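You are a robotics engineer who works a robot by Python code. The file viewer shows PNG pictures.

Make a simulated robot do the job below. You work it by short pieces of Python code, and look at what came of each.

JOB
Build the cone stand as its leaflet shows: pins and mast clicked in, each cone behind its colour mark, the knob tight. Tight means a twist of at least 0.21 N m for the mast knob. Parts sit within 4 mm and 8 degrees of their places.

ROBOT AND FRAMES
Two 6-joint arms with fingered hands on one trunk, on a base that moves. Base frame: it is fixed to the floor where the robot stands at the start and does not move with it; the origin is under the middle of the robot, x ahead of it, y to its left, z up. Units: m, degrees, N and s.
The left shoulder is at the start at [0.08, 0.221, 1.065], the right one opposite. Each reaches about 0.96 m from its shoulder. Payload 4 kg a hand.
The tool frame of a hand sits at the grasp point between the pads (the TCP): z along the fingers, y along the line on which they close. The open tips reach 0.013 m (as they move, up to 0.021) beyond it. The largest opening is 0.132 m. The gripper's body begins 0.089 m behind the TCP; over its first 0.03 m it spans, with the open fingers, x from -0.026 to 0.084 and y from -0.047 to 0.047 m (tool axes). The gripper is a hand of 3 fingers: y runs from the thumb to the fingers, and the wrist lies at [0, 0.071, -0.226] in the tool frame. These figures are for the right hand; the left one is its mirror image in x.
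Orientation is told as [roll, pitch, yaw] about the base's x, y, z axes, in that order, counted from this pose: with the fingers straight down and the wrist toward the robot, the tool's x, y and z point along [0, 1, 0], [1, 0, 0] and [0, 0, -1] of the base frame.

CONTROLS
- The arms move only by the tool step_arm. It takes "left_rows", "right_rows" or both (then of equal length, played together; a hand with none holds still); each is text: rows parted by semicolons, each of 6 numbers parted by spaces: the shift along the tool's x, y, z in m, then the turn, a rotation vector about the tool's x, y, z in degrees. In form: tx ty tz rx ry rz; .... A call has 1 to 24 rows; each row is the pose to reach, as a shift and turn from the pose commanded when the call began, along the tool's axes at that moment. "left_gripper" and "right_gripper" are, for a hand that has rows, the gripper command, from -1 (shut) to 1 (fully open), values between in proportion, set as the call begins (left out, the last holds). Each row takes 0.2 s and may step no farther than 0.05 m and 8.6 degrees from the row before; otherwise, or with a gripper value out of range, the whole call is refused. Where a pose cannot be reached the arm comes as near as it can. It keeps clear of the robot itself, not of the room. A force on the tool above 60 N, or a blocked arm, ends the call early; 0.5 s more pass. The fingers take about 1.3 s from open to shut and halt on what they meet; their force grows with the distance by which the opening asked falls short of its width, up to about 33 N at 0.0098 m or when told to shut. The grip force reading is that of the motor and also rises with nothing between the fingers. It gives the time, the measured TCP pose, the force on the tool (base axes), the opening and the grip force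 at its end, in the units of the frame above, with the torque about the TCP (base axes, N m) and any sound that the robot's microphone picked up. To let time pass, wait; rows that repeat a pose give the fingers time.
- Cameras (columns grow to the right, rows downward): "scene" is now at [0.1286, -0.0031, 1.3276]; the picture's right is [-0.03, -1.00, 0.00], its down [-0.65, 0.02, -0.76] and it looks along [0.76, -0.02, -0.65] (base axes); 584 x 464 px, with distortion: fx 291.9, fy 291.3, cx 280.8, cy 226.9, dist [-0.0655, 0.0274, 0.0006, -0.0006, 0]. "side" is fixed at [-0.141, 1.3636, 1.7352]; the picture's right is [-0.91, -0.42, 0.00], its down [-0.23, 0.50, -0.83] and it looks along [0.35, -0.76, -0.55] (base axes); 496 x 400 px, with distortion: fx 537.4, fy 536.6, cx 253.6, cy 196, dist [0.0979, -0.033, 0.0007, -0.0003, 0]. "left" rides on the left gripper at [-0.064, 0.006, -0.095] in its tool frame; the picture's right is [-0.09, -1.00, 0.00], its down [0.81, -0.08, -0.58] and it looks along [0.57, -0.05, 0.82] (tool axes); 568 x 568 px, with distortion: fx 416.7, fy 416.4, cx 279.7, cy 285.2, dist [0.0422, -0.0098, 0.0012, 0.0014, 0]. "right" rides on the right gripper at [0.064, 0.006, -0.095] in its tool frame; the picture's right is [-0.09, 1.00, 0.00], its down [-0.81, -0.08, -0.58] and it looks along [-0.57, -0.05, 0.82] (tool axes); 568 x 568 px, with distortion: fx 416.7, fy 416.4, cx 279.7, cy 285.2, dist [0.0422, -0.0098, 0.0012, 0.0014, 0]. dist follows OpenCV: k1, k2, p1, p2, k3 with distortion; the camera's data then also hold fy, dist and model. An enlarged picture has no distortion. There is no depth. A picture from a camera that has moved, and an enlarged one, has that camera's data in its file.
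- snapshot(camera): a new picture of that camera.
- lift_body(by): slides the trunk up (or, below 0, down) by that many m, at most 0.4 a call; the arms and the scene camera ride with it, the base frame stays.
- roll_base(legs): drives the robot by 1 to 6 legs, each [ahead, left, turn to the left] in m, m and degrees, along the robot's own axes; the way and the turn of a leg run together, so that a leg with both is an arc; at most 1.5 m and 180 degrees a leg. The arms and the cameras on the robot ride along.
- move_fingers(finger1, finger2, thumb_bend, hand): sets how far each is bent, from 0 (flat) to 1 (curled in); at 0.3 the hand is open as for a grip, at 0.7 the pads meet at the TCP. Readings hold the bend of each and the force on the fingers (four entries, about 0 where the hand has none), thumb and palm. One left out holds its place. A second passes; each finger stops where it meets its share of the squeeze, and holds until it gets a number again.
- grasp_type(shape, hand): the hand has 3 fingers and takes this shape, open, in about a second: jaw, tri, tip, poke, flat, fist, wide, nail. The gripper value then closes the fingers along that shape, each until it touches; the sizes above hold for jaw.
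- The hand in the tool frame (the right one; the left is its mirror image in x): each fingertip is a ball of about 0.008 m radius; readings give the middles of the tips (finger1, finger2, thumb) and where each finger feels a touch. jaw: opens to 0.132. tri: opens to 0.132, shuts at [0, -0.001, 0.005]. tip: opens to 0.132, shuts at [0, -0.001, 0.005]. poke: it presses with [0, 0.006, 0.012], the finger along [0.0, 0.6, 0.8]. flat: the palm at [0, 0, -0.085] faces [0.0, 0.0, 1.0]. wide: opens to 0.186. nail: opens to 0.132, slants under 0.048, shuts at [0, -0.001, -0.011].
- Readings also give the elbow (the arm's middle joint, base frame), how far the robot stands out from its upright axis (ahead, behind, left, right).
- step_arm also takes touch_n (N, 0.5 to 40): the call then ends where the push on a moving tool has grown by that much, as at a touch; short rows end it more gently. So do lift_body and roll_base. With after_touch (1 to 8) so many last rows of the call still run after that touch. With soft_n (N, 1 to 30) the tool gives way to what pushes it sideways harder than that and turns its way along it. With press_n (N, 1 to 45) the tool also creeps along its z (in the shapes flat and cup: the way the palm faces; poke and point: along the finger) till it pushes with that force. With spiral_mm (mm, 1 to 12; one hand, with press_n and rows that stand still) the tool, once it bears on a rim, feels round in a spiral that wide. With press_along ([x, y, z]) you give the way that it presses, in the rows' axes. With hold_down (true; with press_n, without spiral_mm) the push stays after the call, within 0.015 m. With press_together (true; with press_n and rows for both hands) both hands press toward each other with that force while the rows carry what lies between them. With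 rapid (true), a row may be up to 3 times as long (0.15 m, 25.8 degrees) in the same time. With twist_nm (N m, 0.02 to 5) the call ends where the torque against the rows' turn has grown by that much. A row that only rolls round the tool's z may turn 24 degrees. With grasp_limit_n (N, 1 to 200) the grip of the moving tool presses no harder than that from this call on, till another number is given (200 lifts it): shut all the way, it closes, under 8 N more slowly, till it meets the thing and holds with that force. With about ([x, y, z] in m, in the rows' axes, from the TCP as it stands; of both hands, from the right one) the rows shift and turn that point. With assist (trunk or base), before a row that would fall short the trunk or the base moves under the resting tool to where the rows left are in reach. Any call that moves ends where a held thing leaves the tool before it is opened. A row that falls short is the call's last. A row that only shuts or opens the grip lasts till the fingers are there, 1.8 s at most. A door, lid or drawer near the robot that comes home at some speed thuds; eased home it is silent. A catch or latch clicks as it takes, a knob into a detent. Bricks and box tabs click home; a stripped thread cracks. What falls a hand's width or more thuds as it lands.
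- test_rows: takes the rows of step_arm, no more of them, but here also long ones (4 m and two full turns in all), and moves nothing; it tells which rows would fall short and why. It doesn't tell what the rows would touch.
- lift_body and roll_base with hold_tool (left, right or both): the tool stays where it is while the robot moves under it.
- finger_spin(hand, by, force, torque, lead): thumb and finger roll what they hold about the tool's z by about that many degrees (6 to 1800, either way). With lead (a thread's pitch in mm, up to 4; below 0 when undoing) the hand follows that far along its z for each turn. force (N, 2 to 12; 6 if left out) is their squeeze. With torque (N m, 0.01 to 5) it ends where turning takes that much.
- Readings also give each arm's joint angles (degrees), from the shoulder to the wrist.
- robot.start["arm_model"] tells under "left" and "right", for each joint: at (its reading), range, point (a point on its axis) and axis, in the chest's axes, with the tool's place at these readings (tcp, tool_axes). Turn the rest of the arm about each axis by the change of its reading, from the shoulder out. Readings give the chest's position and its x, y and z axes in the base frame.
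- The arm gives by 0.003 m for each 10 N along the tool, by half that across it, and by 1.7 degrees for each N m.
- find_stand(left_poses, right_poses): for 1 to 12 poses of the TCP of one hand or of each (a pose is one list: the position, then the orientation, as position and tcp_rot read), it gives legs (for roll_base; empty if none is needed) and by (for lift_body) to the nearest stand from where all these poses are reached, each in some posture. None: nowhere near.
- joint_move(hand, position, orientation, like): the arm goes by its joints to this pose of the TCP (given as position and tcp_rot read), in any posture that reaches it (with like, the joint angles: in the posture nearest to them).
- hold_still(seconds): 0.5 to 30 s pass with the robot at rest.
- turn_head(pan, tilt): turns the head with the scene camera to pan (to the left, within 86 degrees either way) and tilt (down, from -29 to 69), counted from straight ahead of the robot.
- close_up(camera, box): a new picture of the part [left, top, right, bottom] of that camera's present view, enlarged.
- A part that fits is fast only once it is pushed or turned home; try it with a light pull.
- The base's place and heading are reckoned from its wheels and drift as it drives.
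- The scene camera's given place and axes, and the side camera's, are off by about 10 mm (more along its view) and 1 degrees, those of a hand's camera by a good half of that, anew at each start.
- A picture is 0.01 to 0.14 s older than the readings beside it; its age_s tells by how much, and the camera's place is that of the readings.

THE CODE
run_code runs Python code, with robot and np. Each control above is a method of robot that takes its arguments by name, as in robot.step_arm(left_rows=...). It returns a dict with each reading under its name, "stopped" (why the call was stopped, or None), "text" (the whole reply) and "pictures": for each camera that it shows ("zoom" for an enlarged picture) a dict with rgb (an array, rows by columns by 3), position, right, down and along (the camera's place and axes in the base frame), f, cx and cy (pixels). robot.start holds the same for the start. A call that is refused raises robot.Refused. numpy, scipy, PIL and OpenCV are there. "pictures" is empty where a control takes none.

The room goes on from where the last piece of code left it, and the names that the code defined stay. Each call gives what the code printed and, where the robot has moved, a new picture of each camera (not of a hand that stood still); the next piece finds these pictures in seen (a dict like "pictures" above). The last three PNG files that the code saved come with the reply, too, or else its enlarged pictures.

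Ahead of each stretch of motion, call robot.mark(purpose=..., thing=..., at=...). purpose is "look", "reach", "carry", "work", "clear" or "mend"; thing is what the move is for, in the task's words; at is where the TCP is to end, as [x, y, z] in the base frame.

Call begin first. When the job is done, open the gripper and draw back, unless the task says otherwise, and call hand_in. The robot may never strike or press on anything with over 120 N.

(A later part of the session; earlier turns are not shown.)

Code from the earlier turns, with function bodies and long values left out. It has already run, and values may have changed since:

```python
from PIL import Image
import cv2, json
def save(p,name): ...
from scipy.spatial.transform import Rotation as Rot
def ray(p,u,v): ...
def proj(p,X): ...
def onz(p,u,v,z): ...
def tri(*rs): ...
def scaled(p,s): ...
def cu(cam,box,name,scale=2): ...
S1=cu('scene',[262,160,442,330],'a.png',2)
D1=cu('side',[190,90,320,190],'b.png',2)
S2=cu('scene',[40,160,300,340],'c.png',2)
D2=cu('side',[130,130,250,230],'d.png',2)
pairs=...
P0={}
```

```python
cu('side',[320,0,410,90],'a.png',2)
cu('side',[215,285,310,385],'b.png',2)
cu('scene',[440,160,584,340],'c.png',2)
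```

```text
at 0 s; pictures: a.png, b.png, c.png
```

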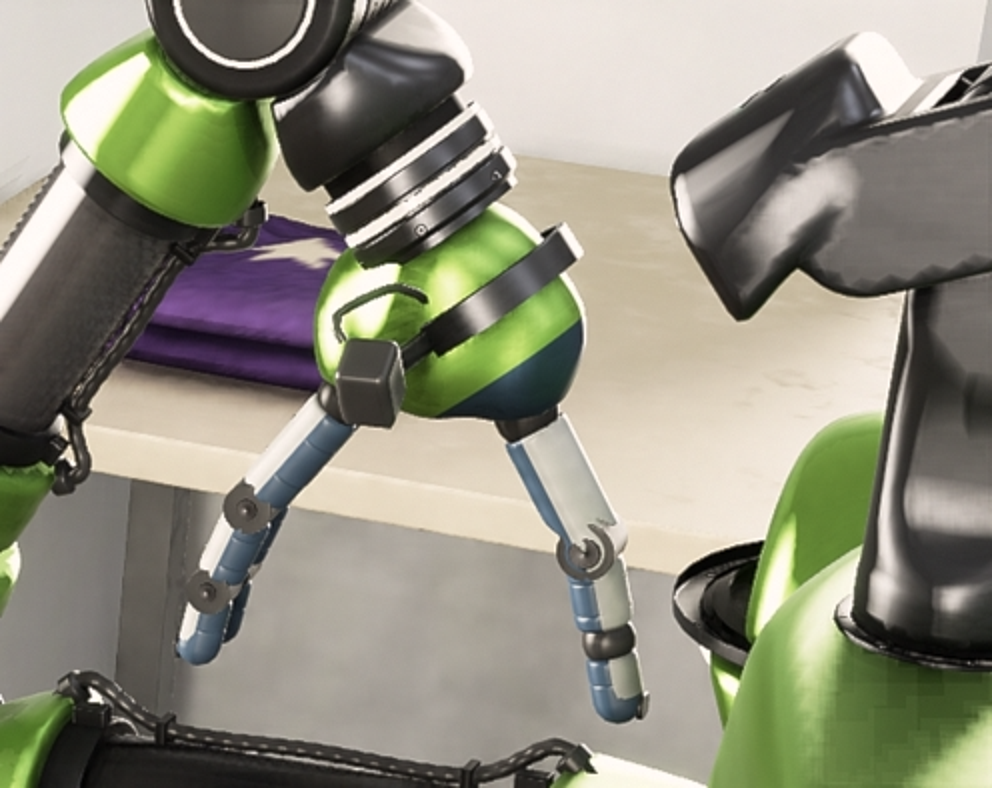

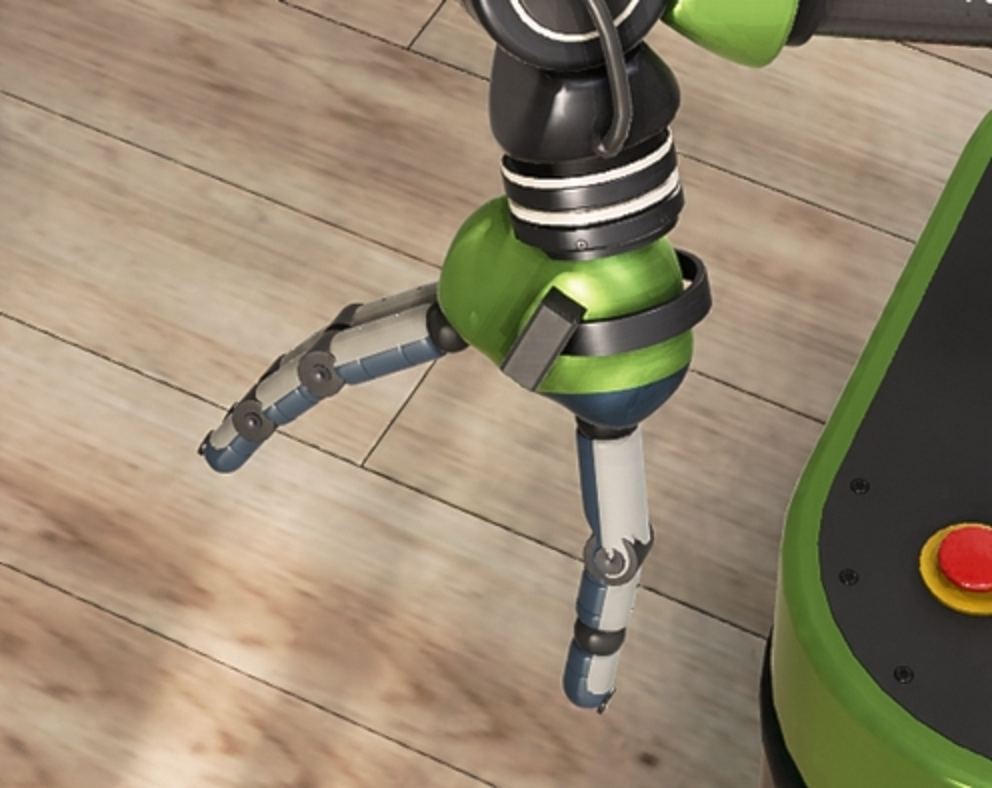

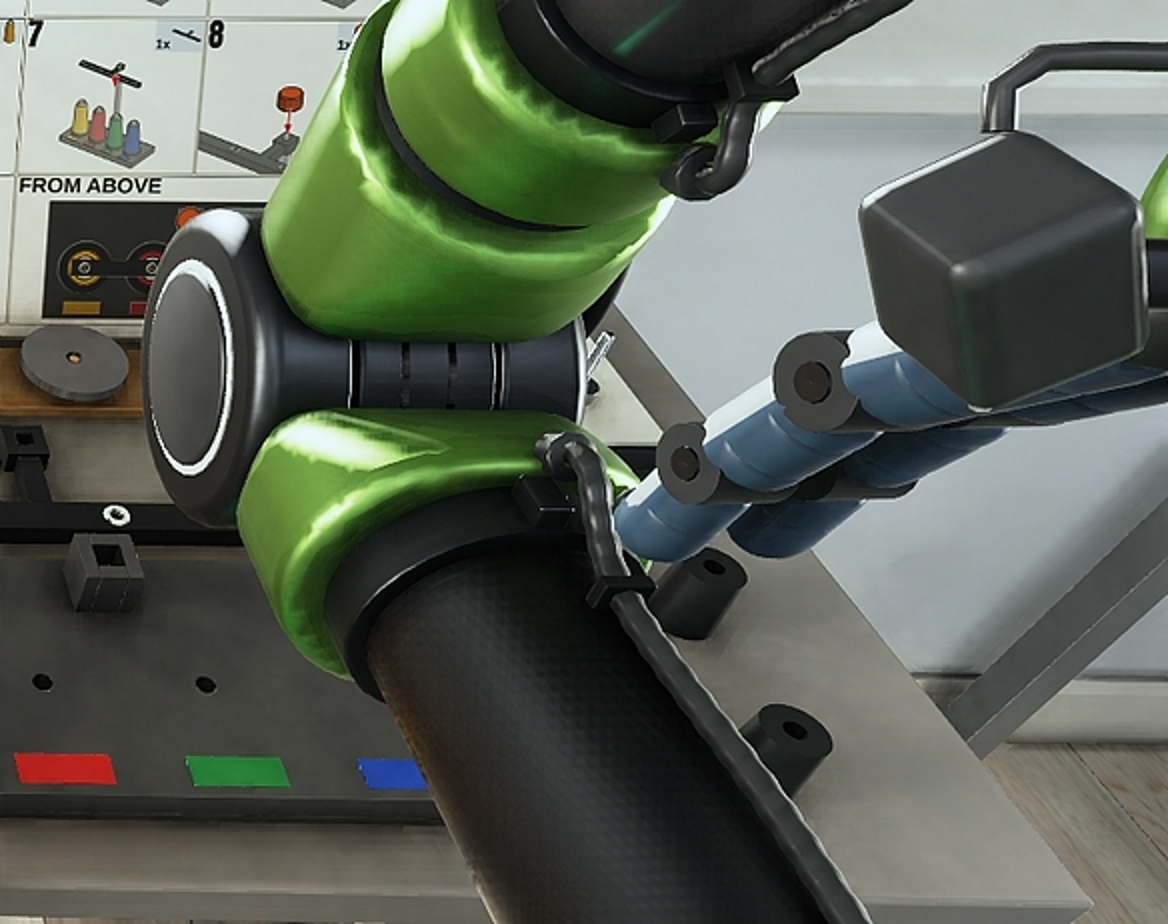

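```python
AM=robot.start['arm_model']
R0=np.array([[0,1,0],[1,0,0],[0,0,-1.]]).T
def rpy2R(r): return Rot.from_euler('xyz',r,degrees=True).as_matrix()@R0
def R2rpy(R): return Rot.from_matrix(R@R0.T).as_euler('xyz',degrees=True)
ST=dict(robot.start)
def pose(h,s=None):
    s=s or ST
    return np.array(s[h+'_position'],float),rpy2R(s[h+'_tcp_rot'])
print(pose('left')[1].T, AM['left']['tool_axes'])
def orth(R):
    u,s,v=np.linalg.svd(R); return u@v
def fk(h,q,chest=None,allp=False):
    m=AM[h]; R=np.eye(3); t=np.zeros(3); pts=[];ax=[]
    for i in range(7):
        p=np.array(m['point'][i]); a=np.array(m['axis'][i])
        pts.append(R@p+t); ax.append(R@a)
        if i==2: continue
        Ri=Rot.from_rotvec(a/np.linalg.norm(a)*np.radians(q[i]-m['at'][i])).as_matrix()
        t=R@(p-Ri@p)+t; R=R@Ri
    c=np.array(ST['chest position'] if chest is None else chest)
    P=R@np.array(m['tcp'])+t+c; RR=R@orth(np.array(m['tool_axes']).T)
    if allp: return P,RR,np.array(pts)+c,np.array(ax)
    return P,RR
IDX=[0,1,3,4,5,6]
def ik(h,P,R,q0,chest=None,it=60):
    q=np.array(q0,float)
    for _ in range(it):
        p,r,pts,ax=fk(h,q,chest,True)
        e=np.r_[P-p,Rot.from_matrix(R@r.T).as_rotvec()*0.3]
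        if np.linalg.norm(e)<1e-5: break
        J=np.array([np.r_[np.cross(ax[i],p-pts[i]),ax[i]*0.3] for i in IDX]).T
        d=np.linalg.solve(J.T@J+1e-5*np.eye(6),J.T@e)
        d*=min(1,0.3/np.abs(d).max())
        q[IDX]+=np.degrees(d)
    return q,np.linalg.norm(e)
def margin(h,q):
    rg=np.array(AM[h]['range']); return min(min(q[i]-rg[i,0],rg[i,1]-q[i]) for i in IDX)
def ikall(h,P,R,chest=None):
    out=[]
    for s in ([0,20,0,90,0,60,0],[0,20,0,90,90,60,-90],[0,20,0,90,-90,60,90],[0,20,0,90,0,-60,0]):
        q,e=ik(h,np.array(P,float),R,s,chest)
        if e<1e-3:
            for f in (0,1):
                qq=q.copy()
                if f: qq[4]+=180; qq[5]*=-1; qq[6]+=180
                qq=(qq+180)%360-180
                if not any(np.abs(qq-o).max()<3 for o in out): out.append(qq)
            break
    return out
def Rdown(yaw): return rpy2R([0,0,yaw])
def Rside(h,az,dip=0):
    # fingers level toward azimuth az, camera on top
    z=np.array([np.cos(np.radians(az))*np.cos(np.radians(dip)),np.sin(np.radians(az))*np.cos(np.radians(dip)),-np.sin(np.radians(dip))])
    up=np.array([0,0,1.])-z*z[2]; up/=np.linalg.norm(up)
    x=up if h=='right' else -up
    return np.c_[x,np.cross(z,x),z]
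for lift in (0,0.1,0.2,0.3):
    ch=np.array([0.002,0,1.0645+lift]); print('lift',lift)
    for n,P,R in [('pin1',[.513,-.02,.86],Rside('right',0)),('pin4',[.641,-.027,.86],Rside('right',0)),('h1',[.524,-.145,.85],Rside('right',0)),('h4',[.514,-.367,.85],Rside('right',0)),
       ('d1 y0',[.744,-.144,.795],Rdown(0)),('d1 y-45',[.744,-.144,.795],Rdown(-45)),('d1 -135',[.744,-.144,.795],Rdown(-135)),('d1 180',[.744,-.144,.795],Rdown(180)),('d1 135',[.744,-.144,.795],Rdown(135)),('h4 -135',[.514,-.367,.80],Rdown(-135)),('h4 180',[.514,-.367,.80],Rdown(180)),('h4 -90',[.514,-.367,.80],Rdown(-90)),('h4 -90',[.514,-.367,.80],Rdown(90))]:
        print('  ',n,[(np.round(q[IDX]).astype(int).tolist(),round(margin('right',q))) for q in ikall('right',P,R,ch)])
```

```text
[[-0.0609  0.9369  0.3442]
 [ 0.9413 -0.0609  0.3322]
 [ 0.3322  0.3442 -0.8782]] [[-0.0621, 0.937, 0.3438], [0.9397, -0.0612, 0.3364], [0.3363, 0.3439, -0.8767]]
lift 0
   pin1 [([-32, -14, 140, -167, 36, -101], -3), ([-32, -14, 140, 13, -36, 79], 7)]
   pin4 [([-20, 3, 123, -148, 40, -115], 16), ([-20, 3, 123, 32, -40, 65], 24)]
   h1 [([-1, -20, 142, 56, -49, 45], 5), ([-1, -20, 142, -124, 49, -135], 5)]
   h4 [([46, -6, 131, -92, 87, -146], 16), ([46, -6, 131, 88, -87, 34], 16)]
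   d1 y0 []
   d1 y-45 [([-2, 74, 26, -145, 124, -119], -9), ([-2, 74, 26, 35, -124, 61], -9)]
   d1 -135 [([-2, 50, 75, -154, 93, -34], 10), ([-2, 50, 75, 26, -93, 146], 22)]
   d1 180 [([-7, 48, 80, 175, 88, 6], -11), ([-7, 48, 80, -5, -88, -174], -2)]
   d1 135 [([-12, 108, -47, 133, 47, 85], -49), ([-12, 108, -47, -47, -47, -95], -49)]
   h4 -135 [([27, 29, 118, -133, 123, -37], -8), ([27, 29, 118, 47, -123, 143], -8)]
   h4 180 [([22, 25, 126, -165, 113, -11], -1), ([22, 25, 126, 15, -113, 169], 2)]
   h4 -90 [([27, 35, 107, -113, 141, -62], -26), ([27, 35, 107, 67, -141, 118], -26)]
   h4 -90 [([10, 30, 117, 129, 126, 41], -11), ([10, 30, 117, -51, -126, -139], -11)]
lift 0.1
   pin1 [([-32, -20, 127, -154, 18, -115], 10), ([-32, -20, 127, 26, -18, 65], 20)]
   pin4 [([-20, -3, 111, 49, -27, 44], 36), ([-20, -3, 111, -131, 27, -136], 33)]
   h1 [([-1, -25, 128, 74, -40, 21], 19), ([-1, -25, 128, -106, 40, -159], 13)]
   h4 [([46, -12, 118, -91, 86, -164], 8), ([46, -12, 118, 89, -86, 16], 29)]
   d1 y0 []
   d1 y-45 []
   d1 -135 [([-2, 43, 70, -154, 83, -39], 10), ([-2, 43, 70, 26, -83, 141], 31)]
   d1 180 [([-7, 41, 75, 175, 76, 7], -11), ([-7, 41, 75, -5, -76, -173], -1)]
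   d1 135 [([-12, 46, 66, 148, 87, 51], 16), ([-12, 46, 66, -32, -87, -129], 28)]
   h4 -135 [([27, 18, 114, -139, 112, -49], 3), ([27, 18, 114, 41, -112, 131], 3)]
   h4 180 [([22, 13, 122, -166, 97, -15], -2), ([22, 13, 122, 14, -97, 165], 7)]
   h4 -90 [([27, 25, 103, -126, 135, -79], -20), ([27, 25, 103, 54, -135, 101], -20)]
   h4 -90 [([10, 19, 113, 135, 116, 54], -1), ([10, 19, 113, -45, -116, -126], -1)]
lift 0.2
   pin1 [([-32, -21, 110, 93, -8, -3], 37), ([-32, -21, 110, -87, 8, 177], -5)]
   pin4 [([-20, -4, 95, -94, 20, -175], -3), ([-20, -4, 95, 86, -20, 5], 52)]
   h1 [([-1, -25, 111, -86, 39, 175], -3), ([-1, -25, 111, 94, -39, -5], 36)]
   h4 [([46, -12, 102, -90, 86, 180], -8), ([46, -12, 102, 90, -86, 0], 29)]
   d1 y0 []
   d1 y-45 []
   d1 -135 [([-2, 40, 59, -152, 70, -45], 12), ([-2, 40, 59, 28, -70, 135], 37)]
   d1 180 [([-7, 37, 65, 175, 62, 8], -11), ([-7, 37, 65, -5, -62, -172], 0)]
   d1 135 [([-12, 43, 54, 146, 75, 59], 18), ([-12, 43, 54, -34, -75, -121], 40)]
   h4 -135 [([27, 11, 106, -142, 100, -59], 15), ([27, 11, 106, 38, -100, 121], 15)]
   h4 180 [([22, 5, 113, -166, 81, -19], -2), ([22, 5, 113, 14, -81, 161], 11)]
   h4 -90 [([27, 19, 95, -136, 125, -94], -10), ([27, 19, 95, 44, -125, 86], -10)]
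   h4 -90 [([10, 12, 104, 139, 104, 65], 11), ([10, 12, 104, -41, -104, -115], 11)]
lift 0.3
   pin1 [([-32, -17, 90, -25, 18, 114], 49), ([-32, -17, 90, 155, -18, -66], 9)]
   pin4 [([-20, 0, 74, -53, 25, 140], 32), ([-20, 0, 74, 127, -25, -40], 37)]
   h1 [([-1, -20, 90, -67, 43, 151], 21), ([-1, -20, 90, 113, -43, -29], 46)]
   h4 [([46, -8, 81, -89, 86, 163], 9), ([46, -8, 81, 91, -86, -17], 29)]
   d1 y0 []
   d1 y-45 []
   d1 -135 [([-2, 43, 37, -147, 53, -56], 17), ([-2, 43, 37, 33, -53, 124], 35)]
   d1 180 [([-7, 38, 46, 173, 45, 10], -9), ([-7, 38, 46, -7, -45, -170], 2)]
   d1 135 [([-12, 48, 27, 141, 58, 73], 23), ([-12, 48, 27, -39, -58, -107], 25)]
   h4 -135 [([27, 8, 93, -142, 87, -69], 22), ([27, 8, 93, 38, -87, 111], 28)]
   h4 180 [([22, 2, 100, -165, 65, -24], -1), ([22, 2, 100, 15, -65, 156], 16)]
   h4 -90 [([27, 16, 82, -141, 113, -106], 2), ([27, 16, 82, 39, -113, 74], 2)]
   h4 -90 [([10, 9, 91, 141, 92, 76], 23), ([10, 9, 91, -39, -92, -104], 23)]
at 0 s; pictures: none, as the robot has not moved
```

```python
sp=robot.start['pictures']
for n,uv in {'green corner':(193,347),'green far':(37,277),'table FL':(171,288),'leaf TL':(141,81),'leaf TR':(208,46)}.items():
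    print(n,onz(sp['side'],*uv,0.76))
for n,uv in {'table FL':(31,325),'table FR':(572,336),'green corner':(100,227)}.items(): print(n,onz(sp['scene'],*uv,0.77))
print('leaf TL',tri(ray(sp['scene'],293,117),ray(sp['side'],141,81)))
print('leaf TR',tri(ray(sp['scene'],449,118),ray(sp['side'],208,46)))
print('leaf BL',tri(ray(S1,252,350),ray(D2,452,233)))
print('leaf2 BR',tri(ray(S2,947,343),ray(D2,285,354)))
print('leaf2 TR',tri(ray(sp['scene'],248,117),ray(sp['side'],117,93)))
for n,uv in {'adA':(792,174),'adB':(935,221),'adC':(886,259)}.items(): print(n,onz(D1,*uv,0.802))
print('green',onz(D1,562,85,0.877))
ch=np.array([0.002,0,1.0645+0.22])
Pt=np.array([0.43,-0.06,0.98]); Rt=Rside('right',0,0)
sol=ikall('right',Pt,Rt,ch); print(sol)
q0=np.array(ST['right_joint angles']); q1=[s for s in sol if abs(s[6])<90][0]
for t in np.linspace(0,1,11):
    p,r,pts,ax=fk('right',q0+(q1-q0)*t,ch,True); print(round(t,1),p,pts[3],pts[5])
```

```text
green corner [0.3382 0.6597 0.76  ]
green far [0.8302 0.6247 0.76  ]
table FL [0.4879 0.5165 0.76  ]
leaf TL [ 1.3786 -0.6369  0.76  ]
leaf TR [ 1.3396 -1.2256  0.76  ]
table FL [0.4732 0.5276 0.77  ]
table FR [ 0.41   -0.6265  0.77  ]
green corner [0.8018 0.5203 0.77  ]
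leaf TL (array([ 0.9428, -0.0633,  1.0392]), [0.4, 0.4])
leaf TR (array([ 0.9283, -0.5059,  1.0365]), [5.2, 5.2])
leaf BL (array([ 0.7899, -0.0552,  0.7745]), [0.2, 0.2])
leaf2 BR (array([0.7988, 0.069 , 0.7754]), [0.8, 0.8])
leaf2 TR (array([0.9474, 0.0621, 1.0408]), [2.0, 2.0])
adA [ 0.5631 -0.5451  0.802 ]
adB [ 0.4738 -0.5223  0.802 ]
adC [ 0.4814 -0.4689  0.802 ]
green [ 0.6536 -0.443   0.877 ]
[array([ -36.0419,  -36.1222,    0.    ,  135.8338, -157.852 ,   10.5517, -111.7429]), array([-36.0419, -36.1222,   0.    , 135.8338,  22.148 , -10.5517,  68.2571])]
0.0 [ 0.2431 -0.2359  1.34  ] [ 0.4549 -0.245   1.2524] [ 0.3131 -0.236   1.5659]
0.1 [ 0.2108 -0.2441  1.3333] [ 0.4416 -0.2191  1.178 ] [ 0.3625 -0.2195  1.5129]
0.2 [ 0.1947 -0.2564  1.3483] [ 0.4121 -0.1962  1.1079] [ 0.3988 -0.1972  1.4518]
0.3 [ 0.2044 -0.267   1.3748] [ 0.3679 -0.1793  1.0449] [ 0.4205 -0.1716  1.3849]
0.4 [ 0.2424 -0.2684  1.3985] [ 0.3117 -0.1709  0.9916] [ 0.4266 -0.146   1.3151]
0.5 [ 0.3031 -0.2545  1.4049] [ 0.2468 -0.1726  0.9501] [ 0.4173 -0.1231  1.245 ]
0.6 [ 0.3736 -0.223   1.3817] [ 0.177  -0.1855  0.9222] [ 0.3938 -0.1059  1.1773]
0.7 [ 0.4368 -0.1771  1.3227] [ 0.1063 -0.2094  0.9089] [ 0.3579 -0.0966  1.1148]
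0.8 [ 0.475  -0.1258  1.2289] [ 0.0386 -0.2433  0.9108] [ 0.3122 -0.0972  1.0598]
0.9 [ 0.4748 -0.0821  1.1094] [-0.0223 -0.2854  0.9278] [ 0.26   -0.1085  1.0144]
1.0 [ 0.4301 -0.0601  0.9801] [-0.0733 -0.3329  0.9592] [ 0.2045 -0.1308  0.9801]
at 0 s; pictures: none, as the robot has not moved
```

```python
from scipy.spatial.transform import Slerp
LOG=[]
def upd(r,show=True,h='right'):
    for k,v in r.items():
        if k not in('pictures','text'): ST[k]=v
    LOG.append({k:v for k,v in r.items() if k!='pictures'})
    if show:
        print('t',r.get('clock'),'stop:',r.get('stopped'),'| P',r.get(h+'_position'),r.get(h+'_tcp_rot'),'F',r.get(h+'_force'),'T',r.get(h+'_wrist_torque'),'open',r.get(h+'_opening'),'gf',r.get(h+'_grasp_force'))
        extra={k:v for k,v in r.items() if k not in robot.start}
        if extra: print('   ',extra)
    return r
def torows(h,poses,base=None):
    P,R=base or pose(h); out=[]
    for p,r in poses:
        t=R.T@(np.array(p)-P); w=np.degrees(Rot.from_matrix(R.T@r).as_rotvec())
        out.append(' '.join('%.5f'%x for x in t)+' '+' '.join('%.3f'%x for x in w))
    return '; '.join(out)
def slerp(Ra,Rb,t): return Ra@Rot.from_rotvec(Rot.from_matrix(Ra.T@Rb).as_rotvec()*t).as_matrix()
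def mix(a,b,t): return (a[0]+(b[0]-a[0])*t,slerp(a[1],b[1],t))
def dist(a,b): return max(np.linalg.norm(a[0]-b[0]),np.degrees(Rot.from_matrix(a[1].T@b[1]).magnitude())*0.05/8.6)
def path(start,wps,v=0.04,blend=0.03,v0=0.012,v1=0.008,acc=0.012):
    W=[start]+[(np.array(p,float),r) for p,r in wps]; D=[W[0]]
    for i in range(1,len(W)):
        if i<len(W)-1:
            la,lb=dist(W[i-1],W[i]),dist(W[i],W[i+1]); bl=blend[i-1] if hasattr(blend,'__len__') else blend
            a=mix(W[i],W[i-1],min(.5,bl/max(la,1e-6))); b=mix(W[i],W[i+1],min(.5,bl/max(lb,1e-6)))
            s=D[-1]; D+=[mix(s,a,t) for t in np.linspace(0,1,30)[1:]]
            D+=[mix(mix(a,W[i],t),mix(W[i],b,t),t) for t in np.linspace(0,1,15)[1:]]
        else:
            s=D[-1]; D+=[mix(s,W[i],t) for t in np.linspace(0,1,30)[1:]]
    S=np.r_[0,np.cumsum([dist(a,b) for a,b in zip(D,D[1:])])]; L=S[-1]
    n=1
    while True:
        st=np.array([min(v,v0+acc*i,v1+acc*(n-1-i)) for i in range(n)])
        if st.sum()>=L: break
        n+=1
    ss=np.cumsum(st)*L/st.sum(); out=[]
    for s in ss:
        j=min(max(np.searchsorted(S,s),1),len(S)-1); out.append(mix(D[j-1],D[j],np.clip((s-S[j-1])/max(S[j]-S[j-1],1e-9),0,1)))
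    return out
def gcmd(w): return float(np.clip(w/0.132*2-1,-1,1))
def check(h,poses,chest=None,q=None,verbose=False):
    q=np.array(ST[h+'_joint angles'] if q is None else q,float); mm=99;me=0;mj=0
    for p,r in poses:
        q2,e=ik(h,p,r,q,chest); mj=max(mj,np.abs(q2-q).max()); q=q2; mm=min(mm,margin(h,q)); me=max(me,e)
        if verbose: print(p,np.round(q[IDX]))
    return dict(n=len(poses),margin=round(mm),err=round(me,4),jump=round(mj),q=np.round(q))
def go(h,wps,grip=None,v=0.04,blend=0.03,v0=0.012,v1=0.008,acc=0.012,show=True,**kw):
    ps=path(pose(h),wps,v,blend,v0,v1,acc); c=check(h,ps)
    assert c['margin']>1 and c['err']<0.002,c
    base=pose(h)
    for i in range(0,len(ps),24):
        a={h+'_rows':torows(h,ps[i:i+24],base)}
        if grip is not None and i==0: a[h+'_gripper']=gcmd(grip)
        r=upd(robot.step_arm(**a,**kw),show,h)
        if r['stopped']: break
        base=ps[min(i+23,len(ps)-1)]
    return r
def hand(h='right'):
    print({k[len(h)+1:]:v for k,v in LOG[-1].items() if k.startswith(h) and any(s in k for s in('finger','bend','joint','touch'))},'chest',ST['chest position'])
RP=Rside('right',10)
robot.mark(purpose='reach',thing='first pin',at=[0.44,-0.045,0.90])
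r=upd(robot.lift_body(by=0.22)); print(ST['chest position'])
sol=[s for s in ikall('right',[0.44,-0.045,0.90],RP) if abs(s[6])<90]; print(sol)
r=upd(robot.joint_move(hand='right',position=[0.44,-0.045,0.90],orientation=R2rpy(RP).tolist(),like=sol[0].tolist()))
print(r['text'])
```

```text
t 3.3 stop: None | P [0.2446, -0.2363, 1.339] [0.0, 0.1, -0.1] F [-0.3, -0.6, 0.6] T [0.01, 0.01, 0.0] open 0.1316 gf 0.1
[0.0033, -0.0001, 1.2852]
[array([-24.3769, -33.8621,   0.    , 121.2838,  95.2089, -25.731 ,  -5.725 ])]
t 8.6 stop: None | P [0.4399, -0.0449, 0.8991] [89.9, 0.2, -80.1] F [-0.9, -0.6, 0.0] T [0.01, 0.02, 0.0] open 0.1316 gf 0.0
clock: 8.6
left_position: [0.2819, 0.429, 0.7406]
left_tcp_rot: [21.4, -19.4, -3.7]
left_force: [0.6, 0.4, -0.5]
left_wrist_torque: [-0.01, -0.01, 0.02]
left_opening: 0.1319
left_grasp_force: 0.2
left_shape: jaw
left_bend: [0.3, 0.3, 0.3]
left_finger forces: [0.1, 0.0, 0.0, 0.1, 0.0, 0.1]
left_fingertips: [[-0.0122, 0.0738, 0.0054], [0.0126, 0.0733, 0.0052], [-0.0002, -0.0754, 0.0042]]
left_joint angles: [33.1, -23.1, 0.0, 125.6, -27.9, -108.5, -33.5]
left_elbow: [-0.0144, 0.1636, 0.9246]
right_position: [0.4399, -0.0449, 0.8991]
right_tcp_rot: [89.9, 0.2, -80.1]
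right_force: [-0.9, -0.6, 0.0]
right_wrist_torque: [0.01, 0.02, 0.0]
right_opening: 0.1316
right_grasp_force: 0.0
right_shape: jaw
right_bend: [0.3, 0.3, 0.3]
right_finger forces: [0.0, 0.0, 0.0, 0.0, 0.0, 0.1]
right_fingertips: [[0.0124, 0.0746, 0.0046], [-0.012, 0.074, 0.0049], [0.0001, -0.0757, 0.0039]]
right_joint angles: [-24.2, -33.6, 0.0, 121.4, 94.7, -25.8, -5.0]
right_elbow: [-0.08, -0.2938, 0.9497]
trunk travel left (down, up): [-0.537, 0.303]
robot x, y, heading: [-0.0002, 0.0008, 0.1]
stands out: [0.466, 0.29, 0.447, 0.362]
chest position: [0.0008, -0.001, 1.2833]
chest axes: [[1.0, 0.0, -0.0004], [0.0, 1.0, -0.0001], [0.0004, 0.0001, 1.0]]
head pan, tilt: [-1.8, 40.3]
at 9 s; pictures: scene, right, left, side
```

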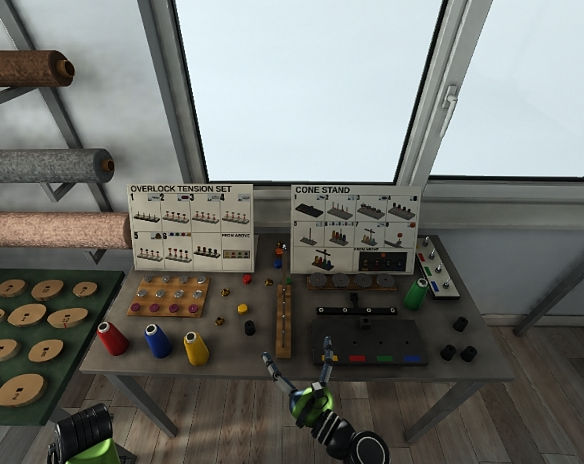

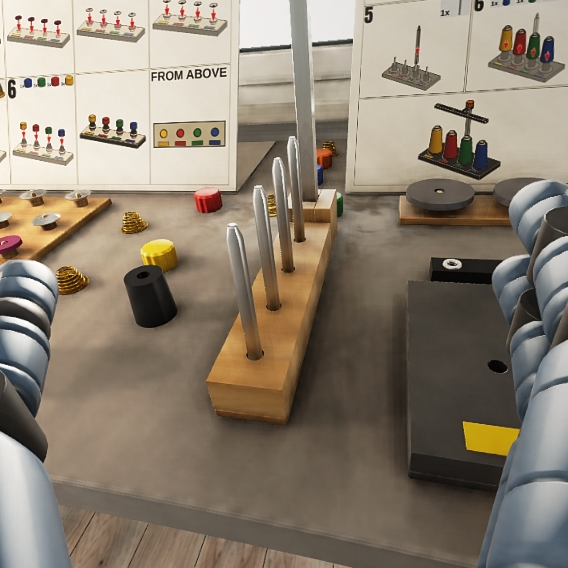

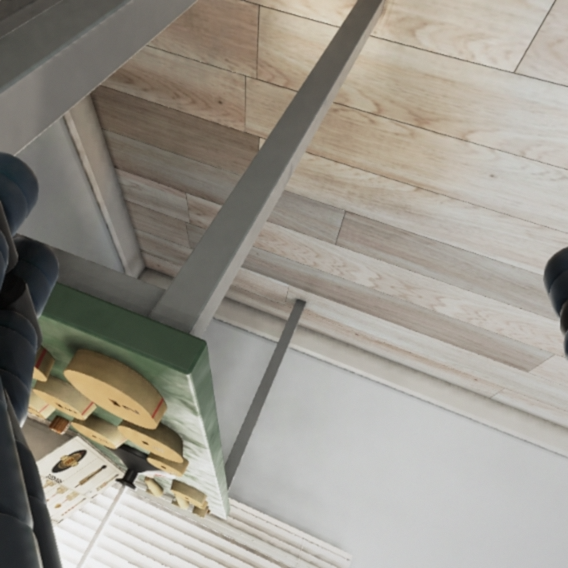

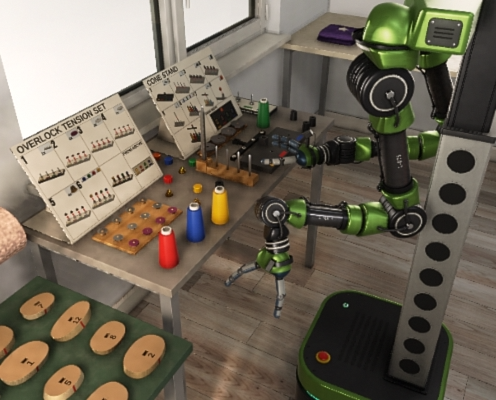

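```python
S3=cu('scene',[260,265,380,385],'a.png',2)
H1=cu('right',[190,120,350,440],'b.png',2)
H2=cu('right',[380,160,568,500],'c.png',2)
H0=seen['right']; SC1=seen['scene']
print({k:v for k,v in H1.items() if k!='rgb'})
```

```text
{'position': array([ 0.3476, -0.068 ,  0.9639]), 'right': array([ 0.1717, -0.9804, -0.0966]), 'down': array([-0.5824, -0.0219, -0.8126]), 'along': array([ 0.7946,  0.1958, -0.5747]), 'f': 1486.8, 'cx': 603.1, 'cy': 587.3, 'age_s': 0.045}
at 9 s; pictures: a.png, b.png, c.png
```

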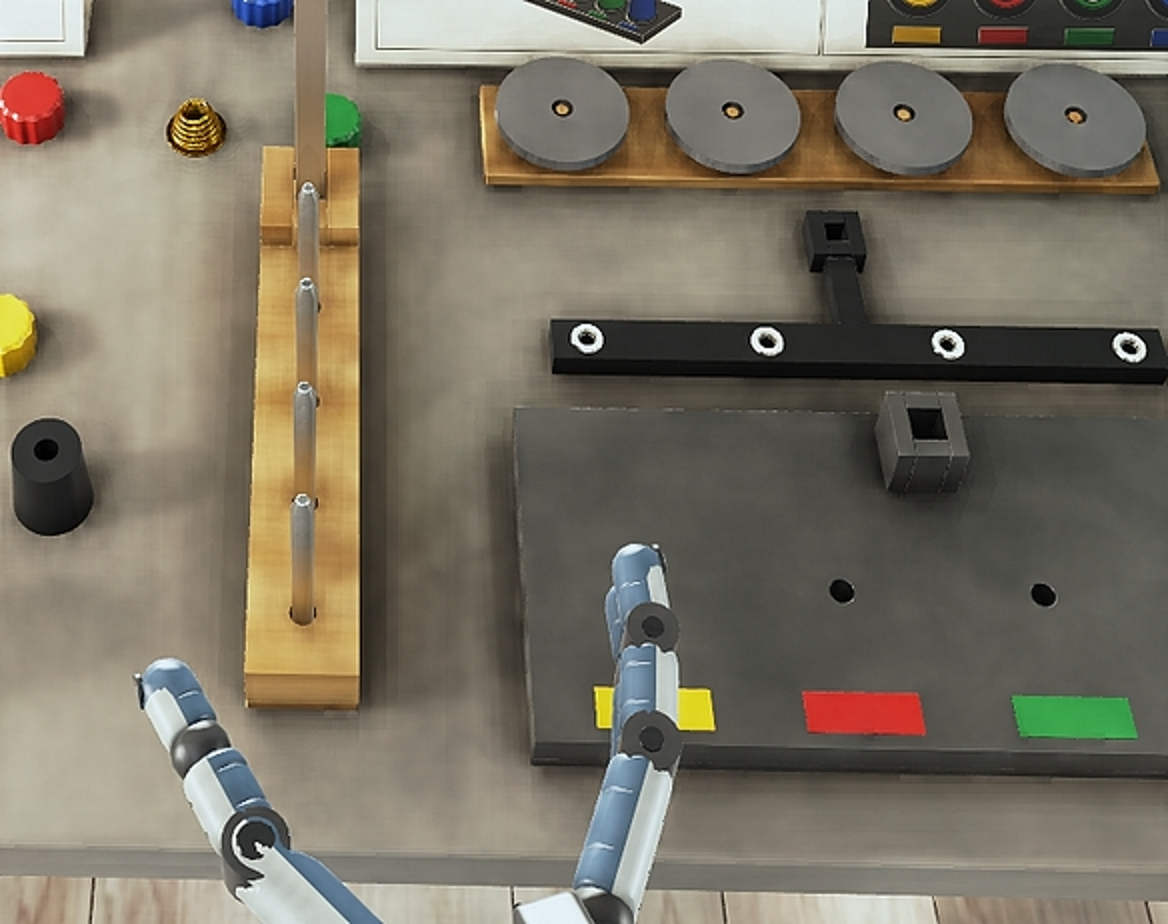

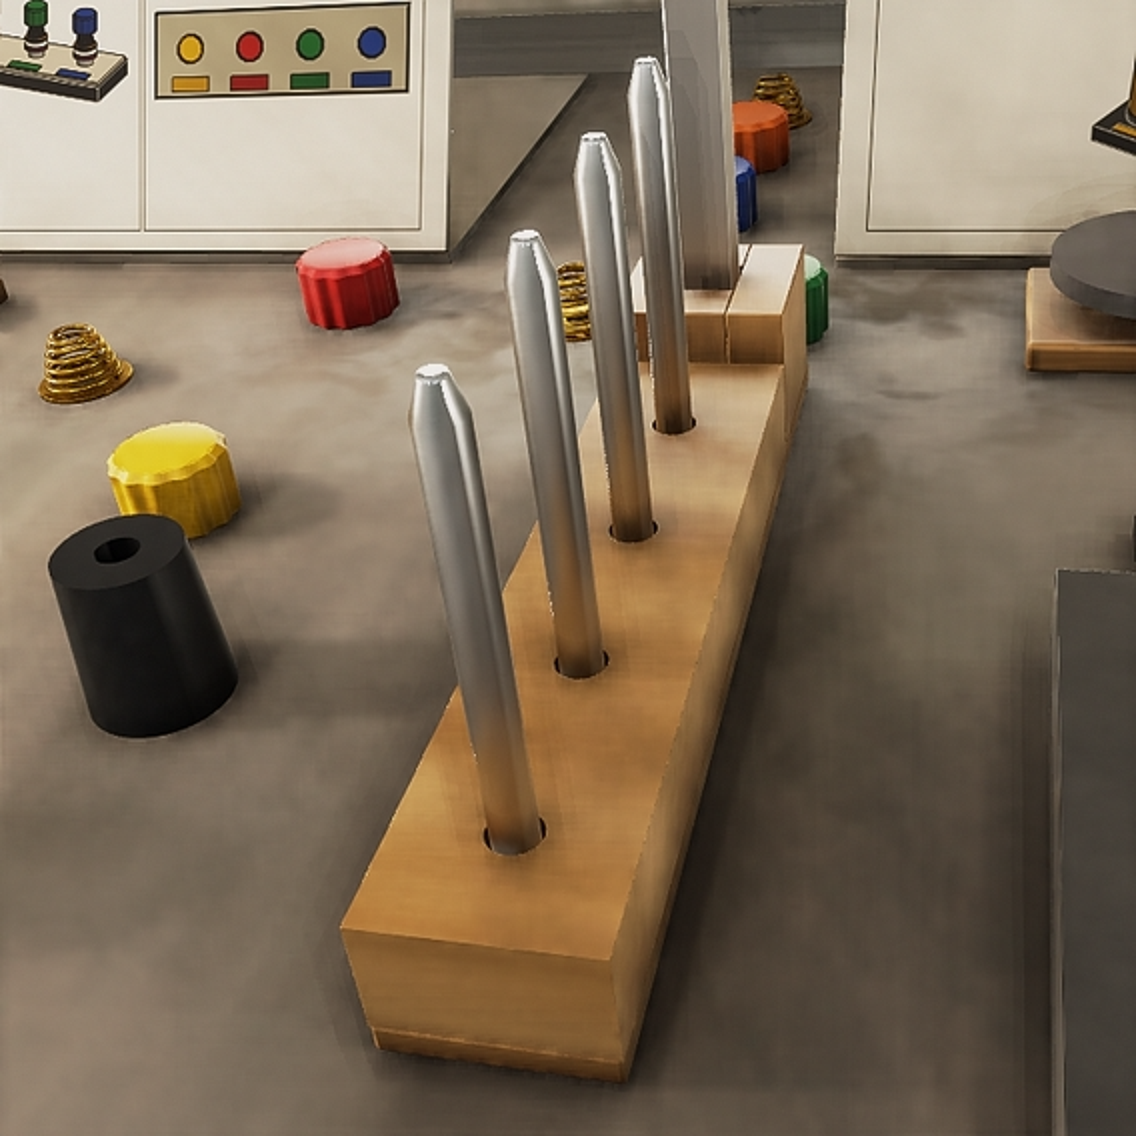

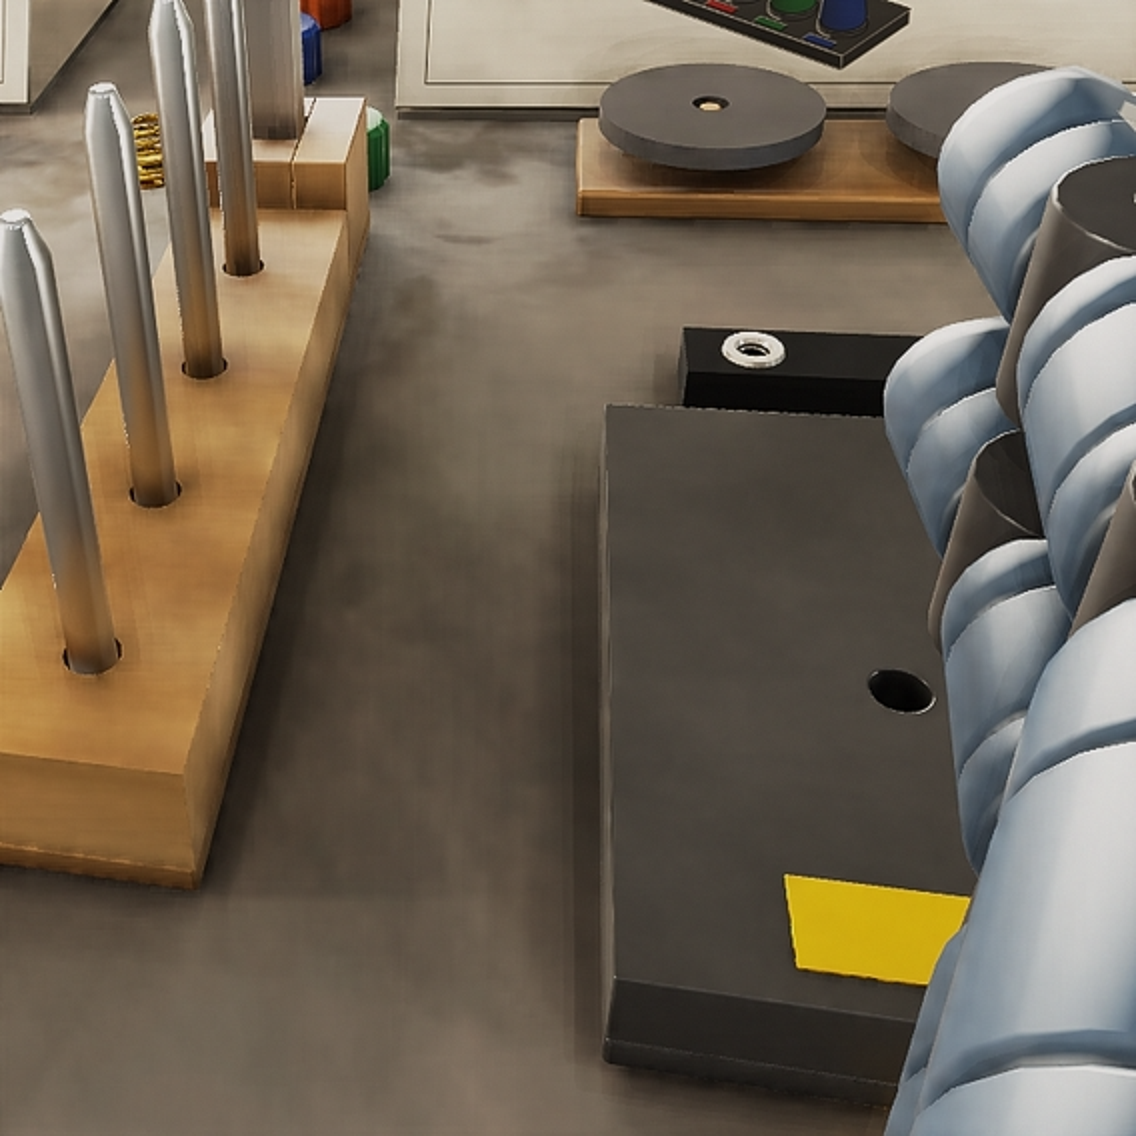

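```python
S4=cu('scene',[345,240,495,375],'a.png',2)
D3=cu('side',[225,110,325,190],'b.png',2)
S5=cu('scene',[285,180,425,280],'c.png',2)
```

```text
at 9 s; pictures: a.png, b.png, c.png
```

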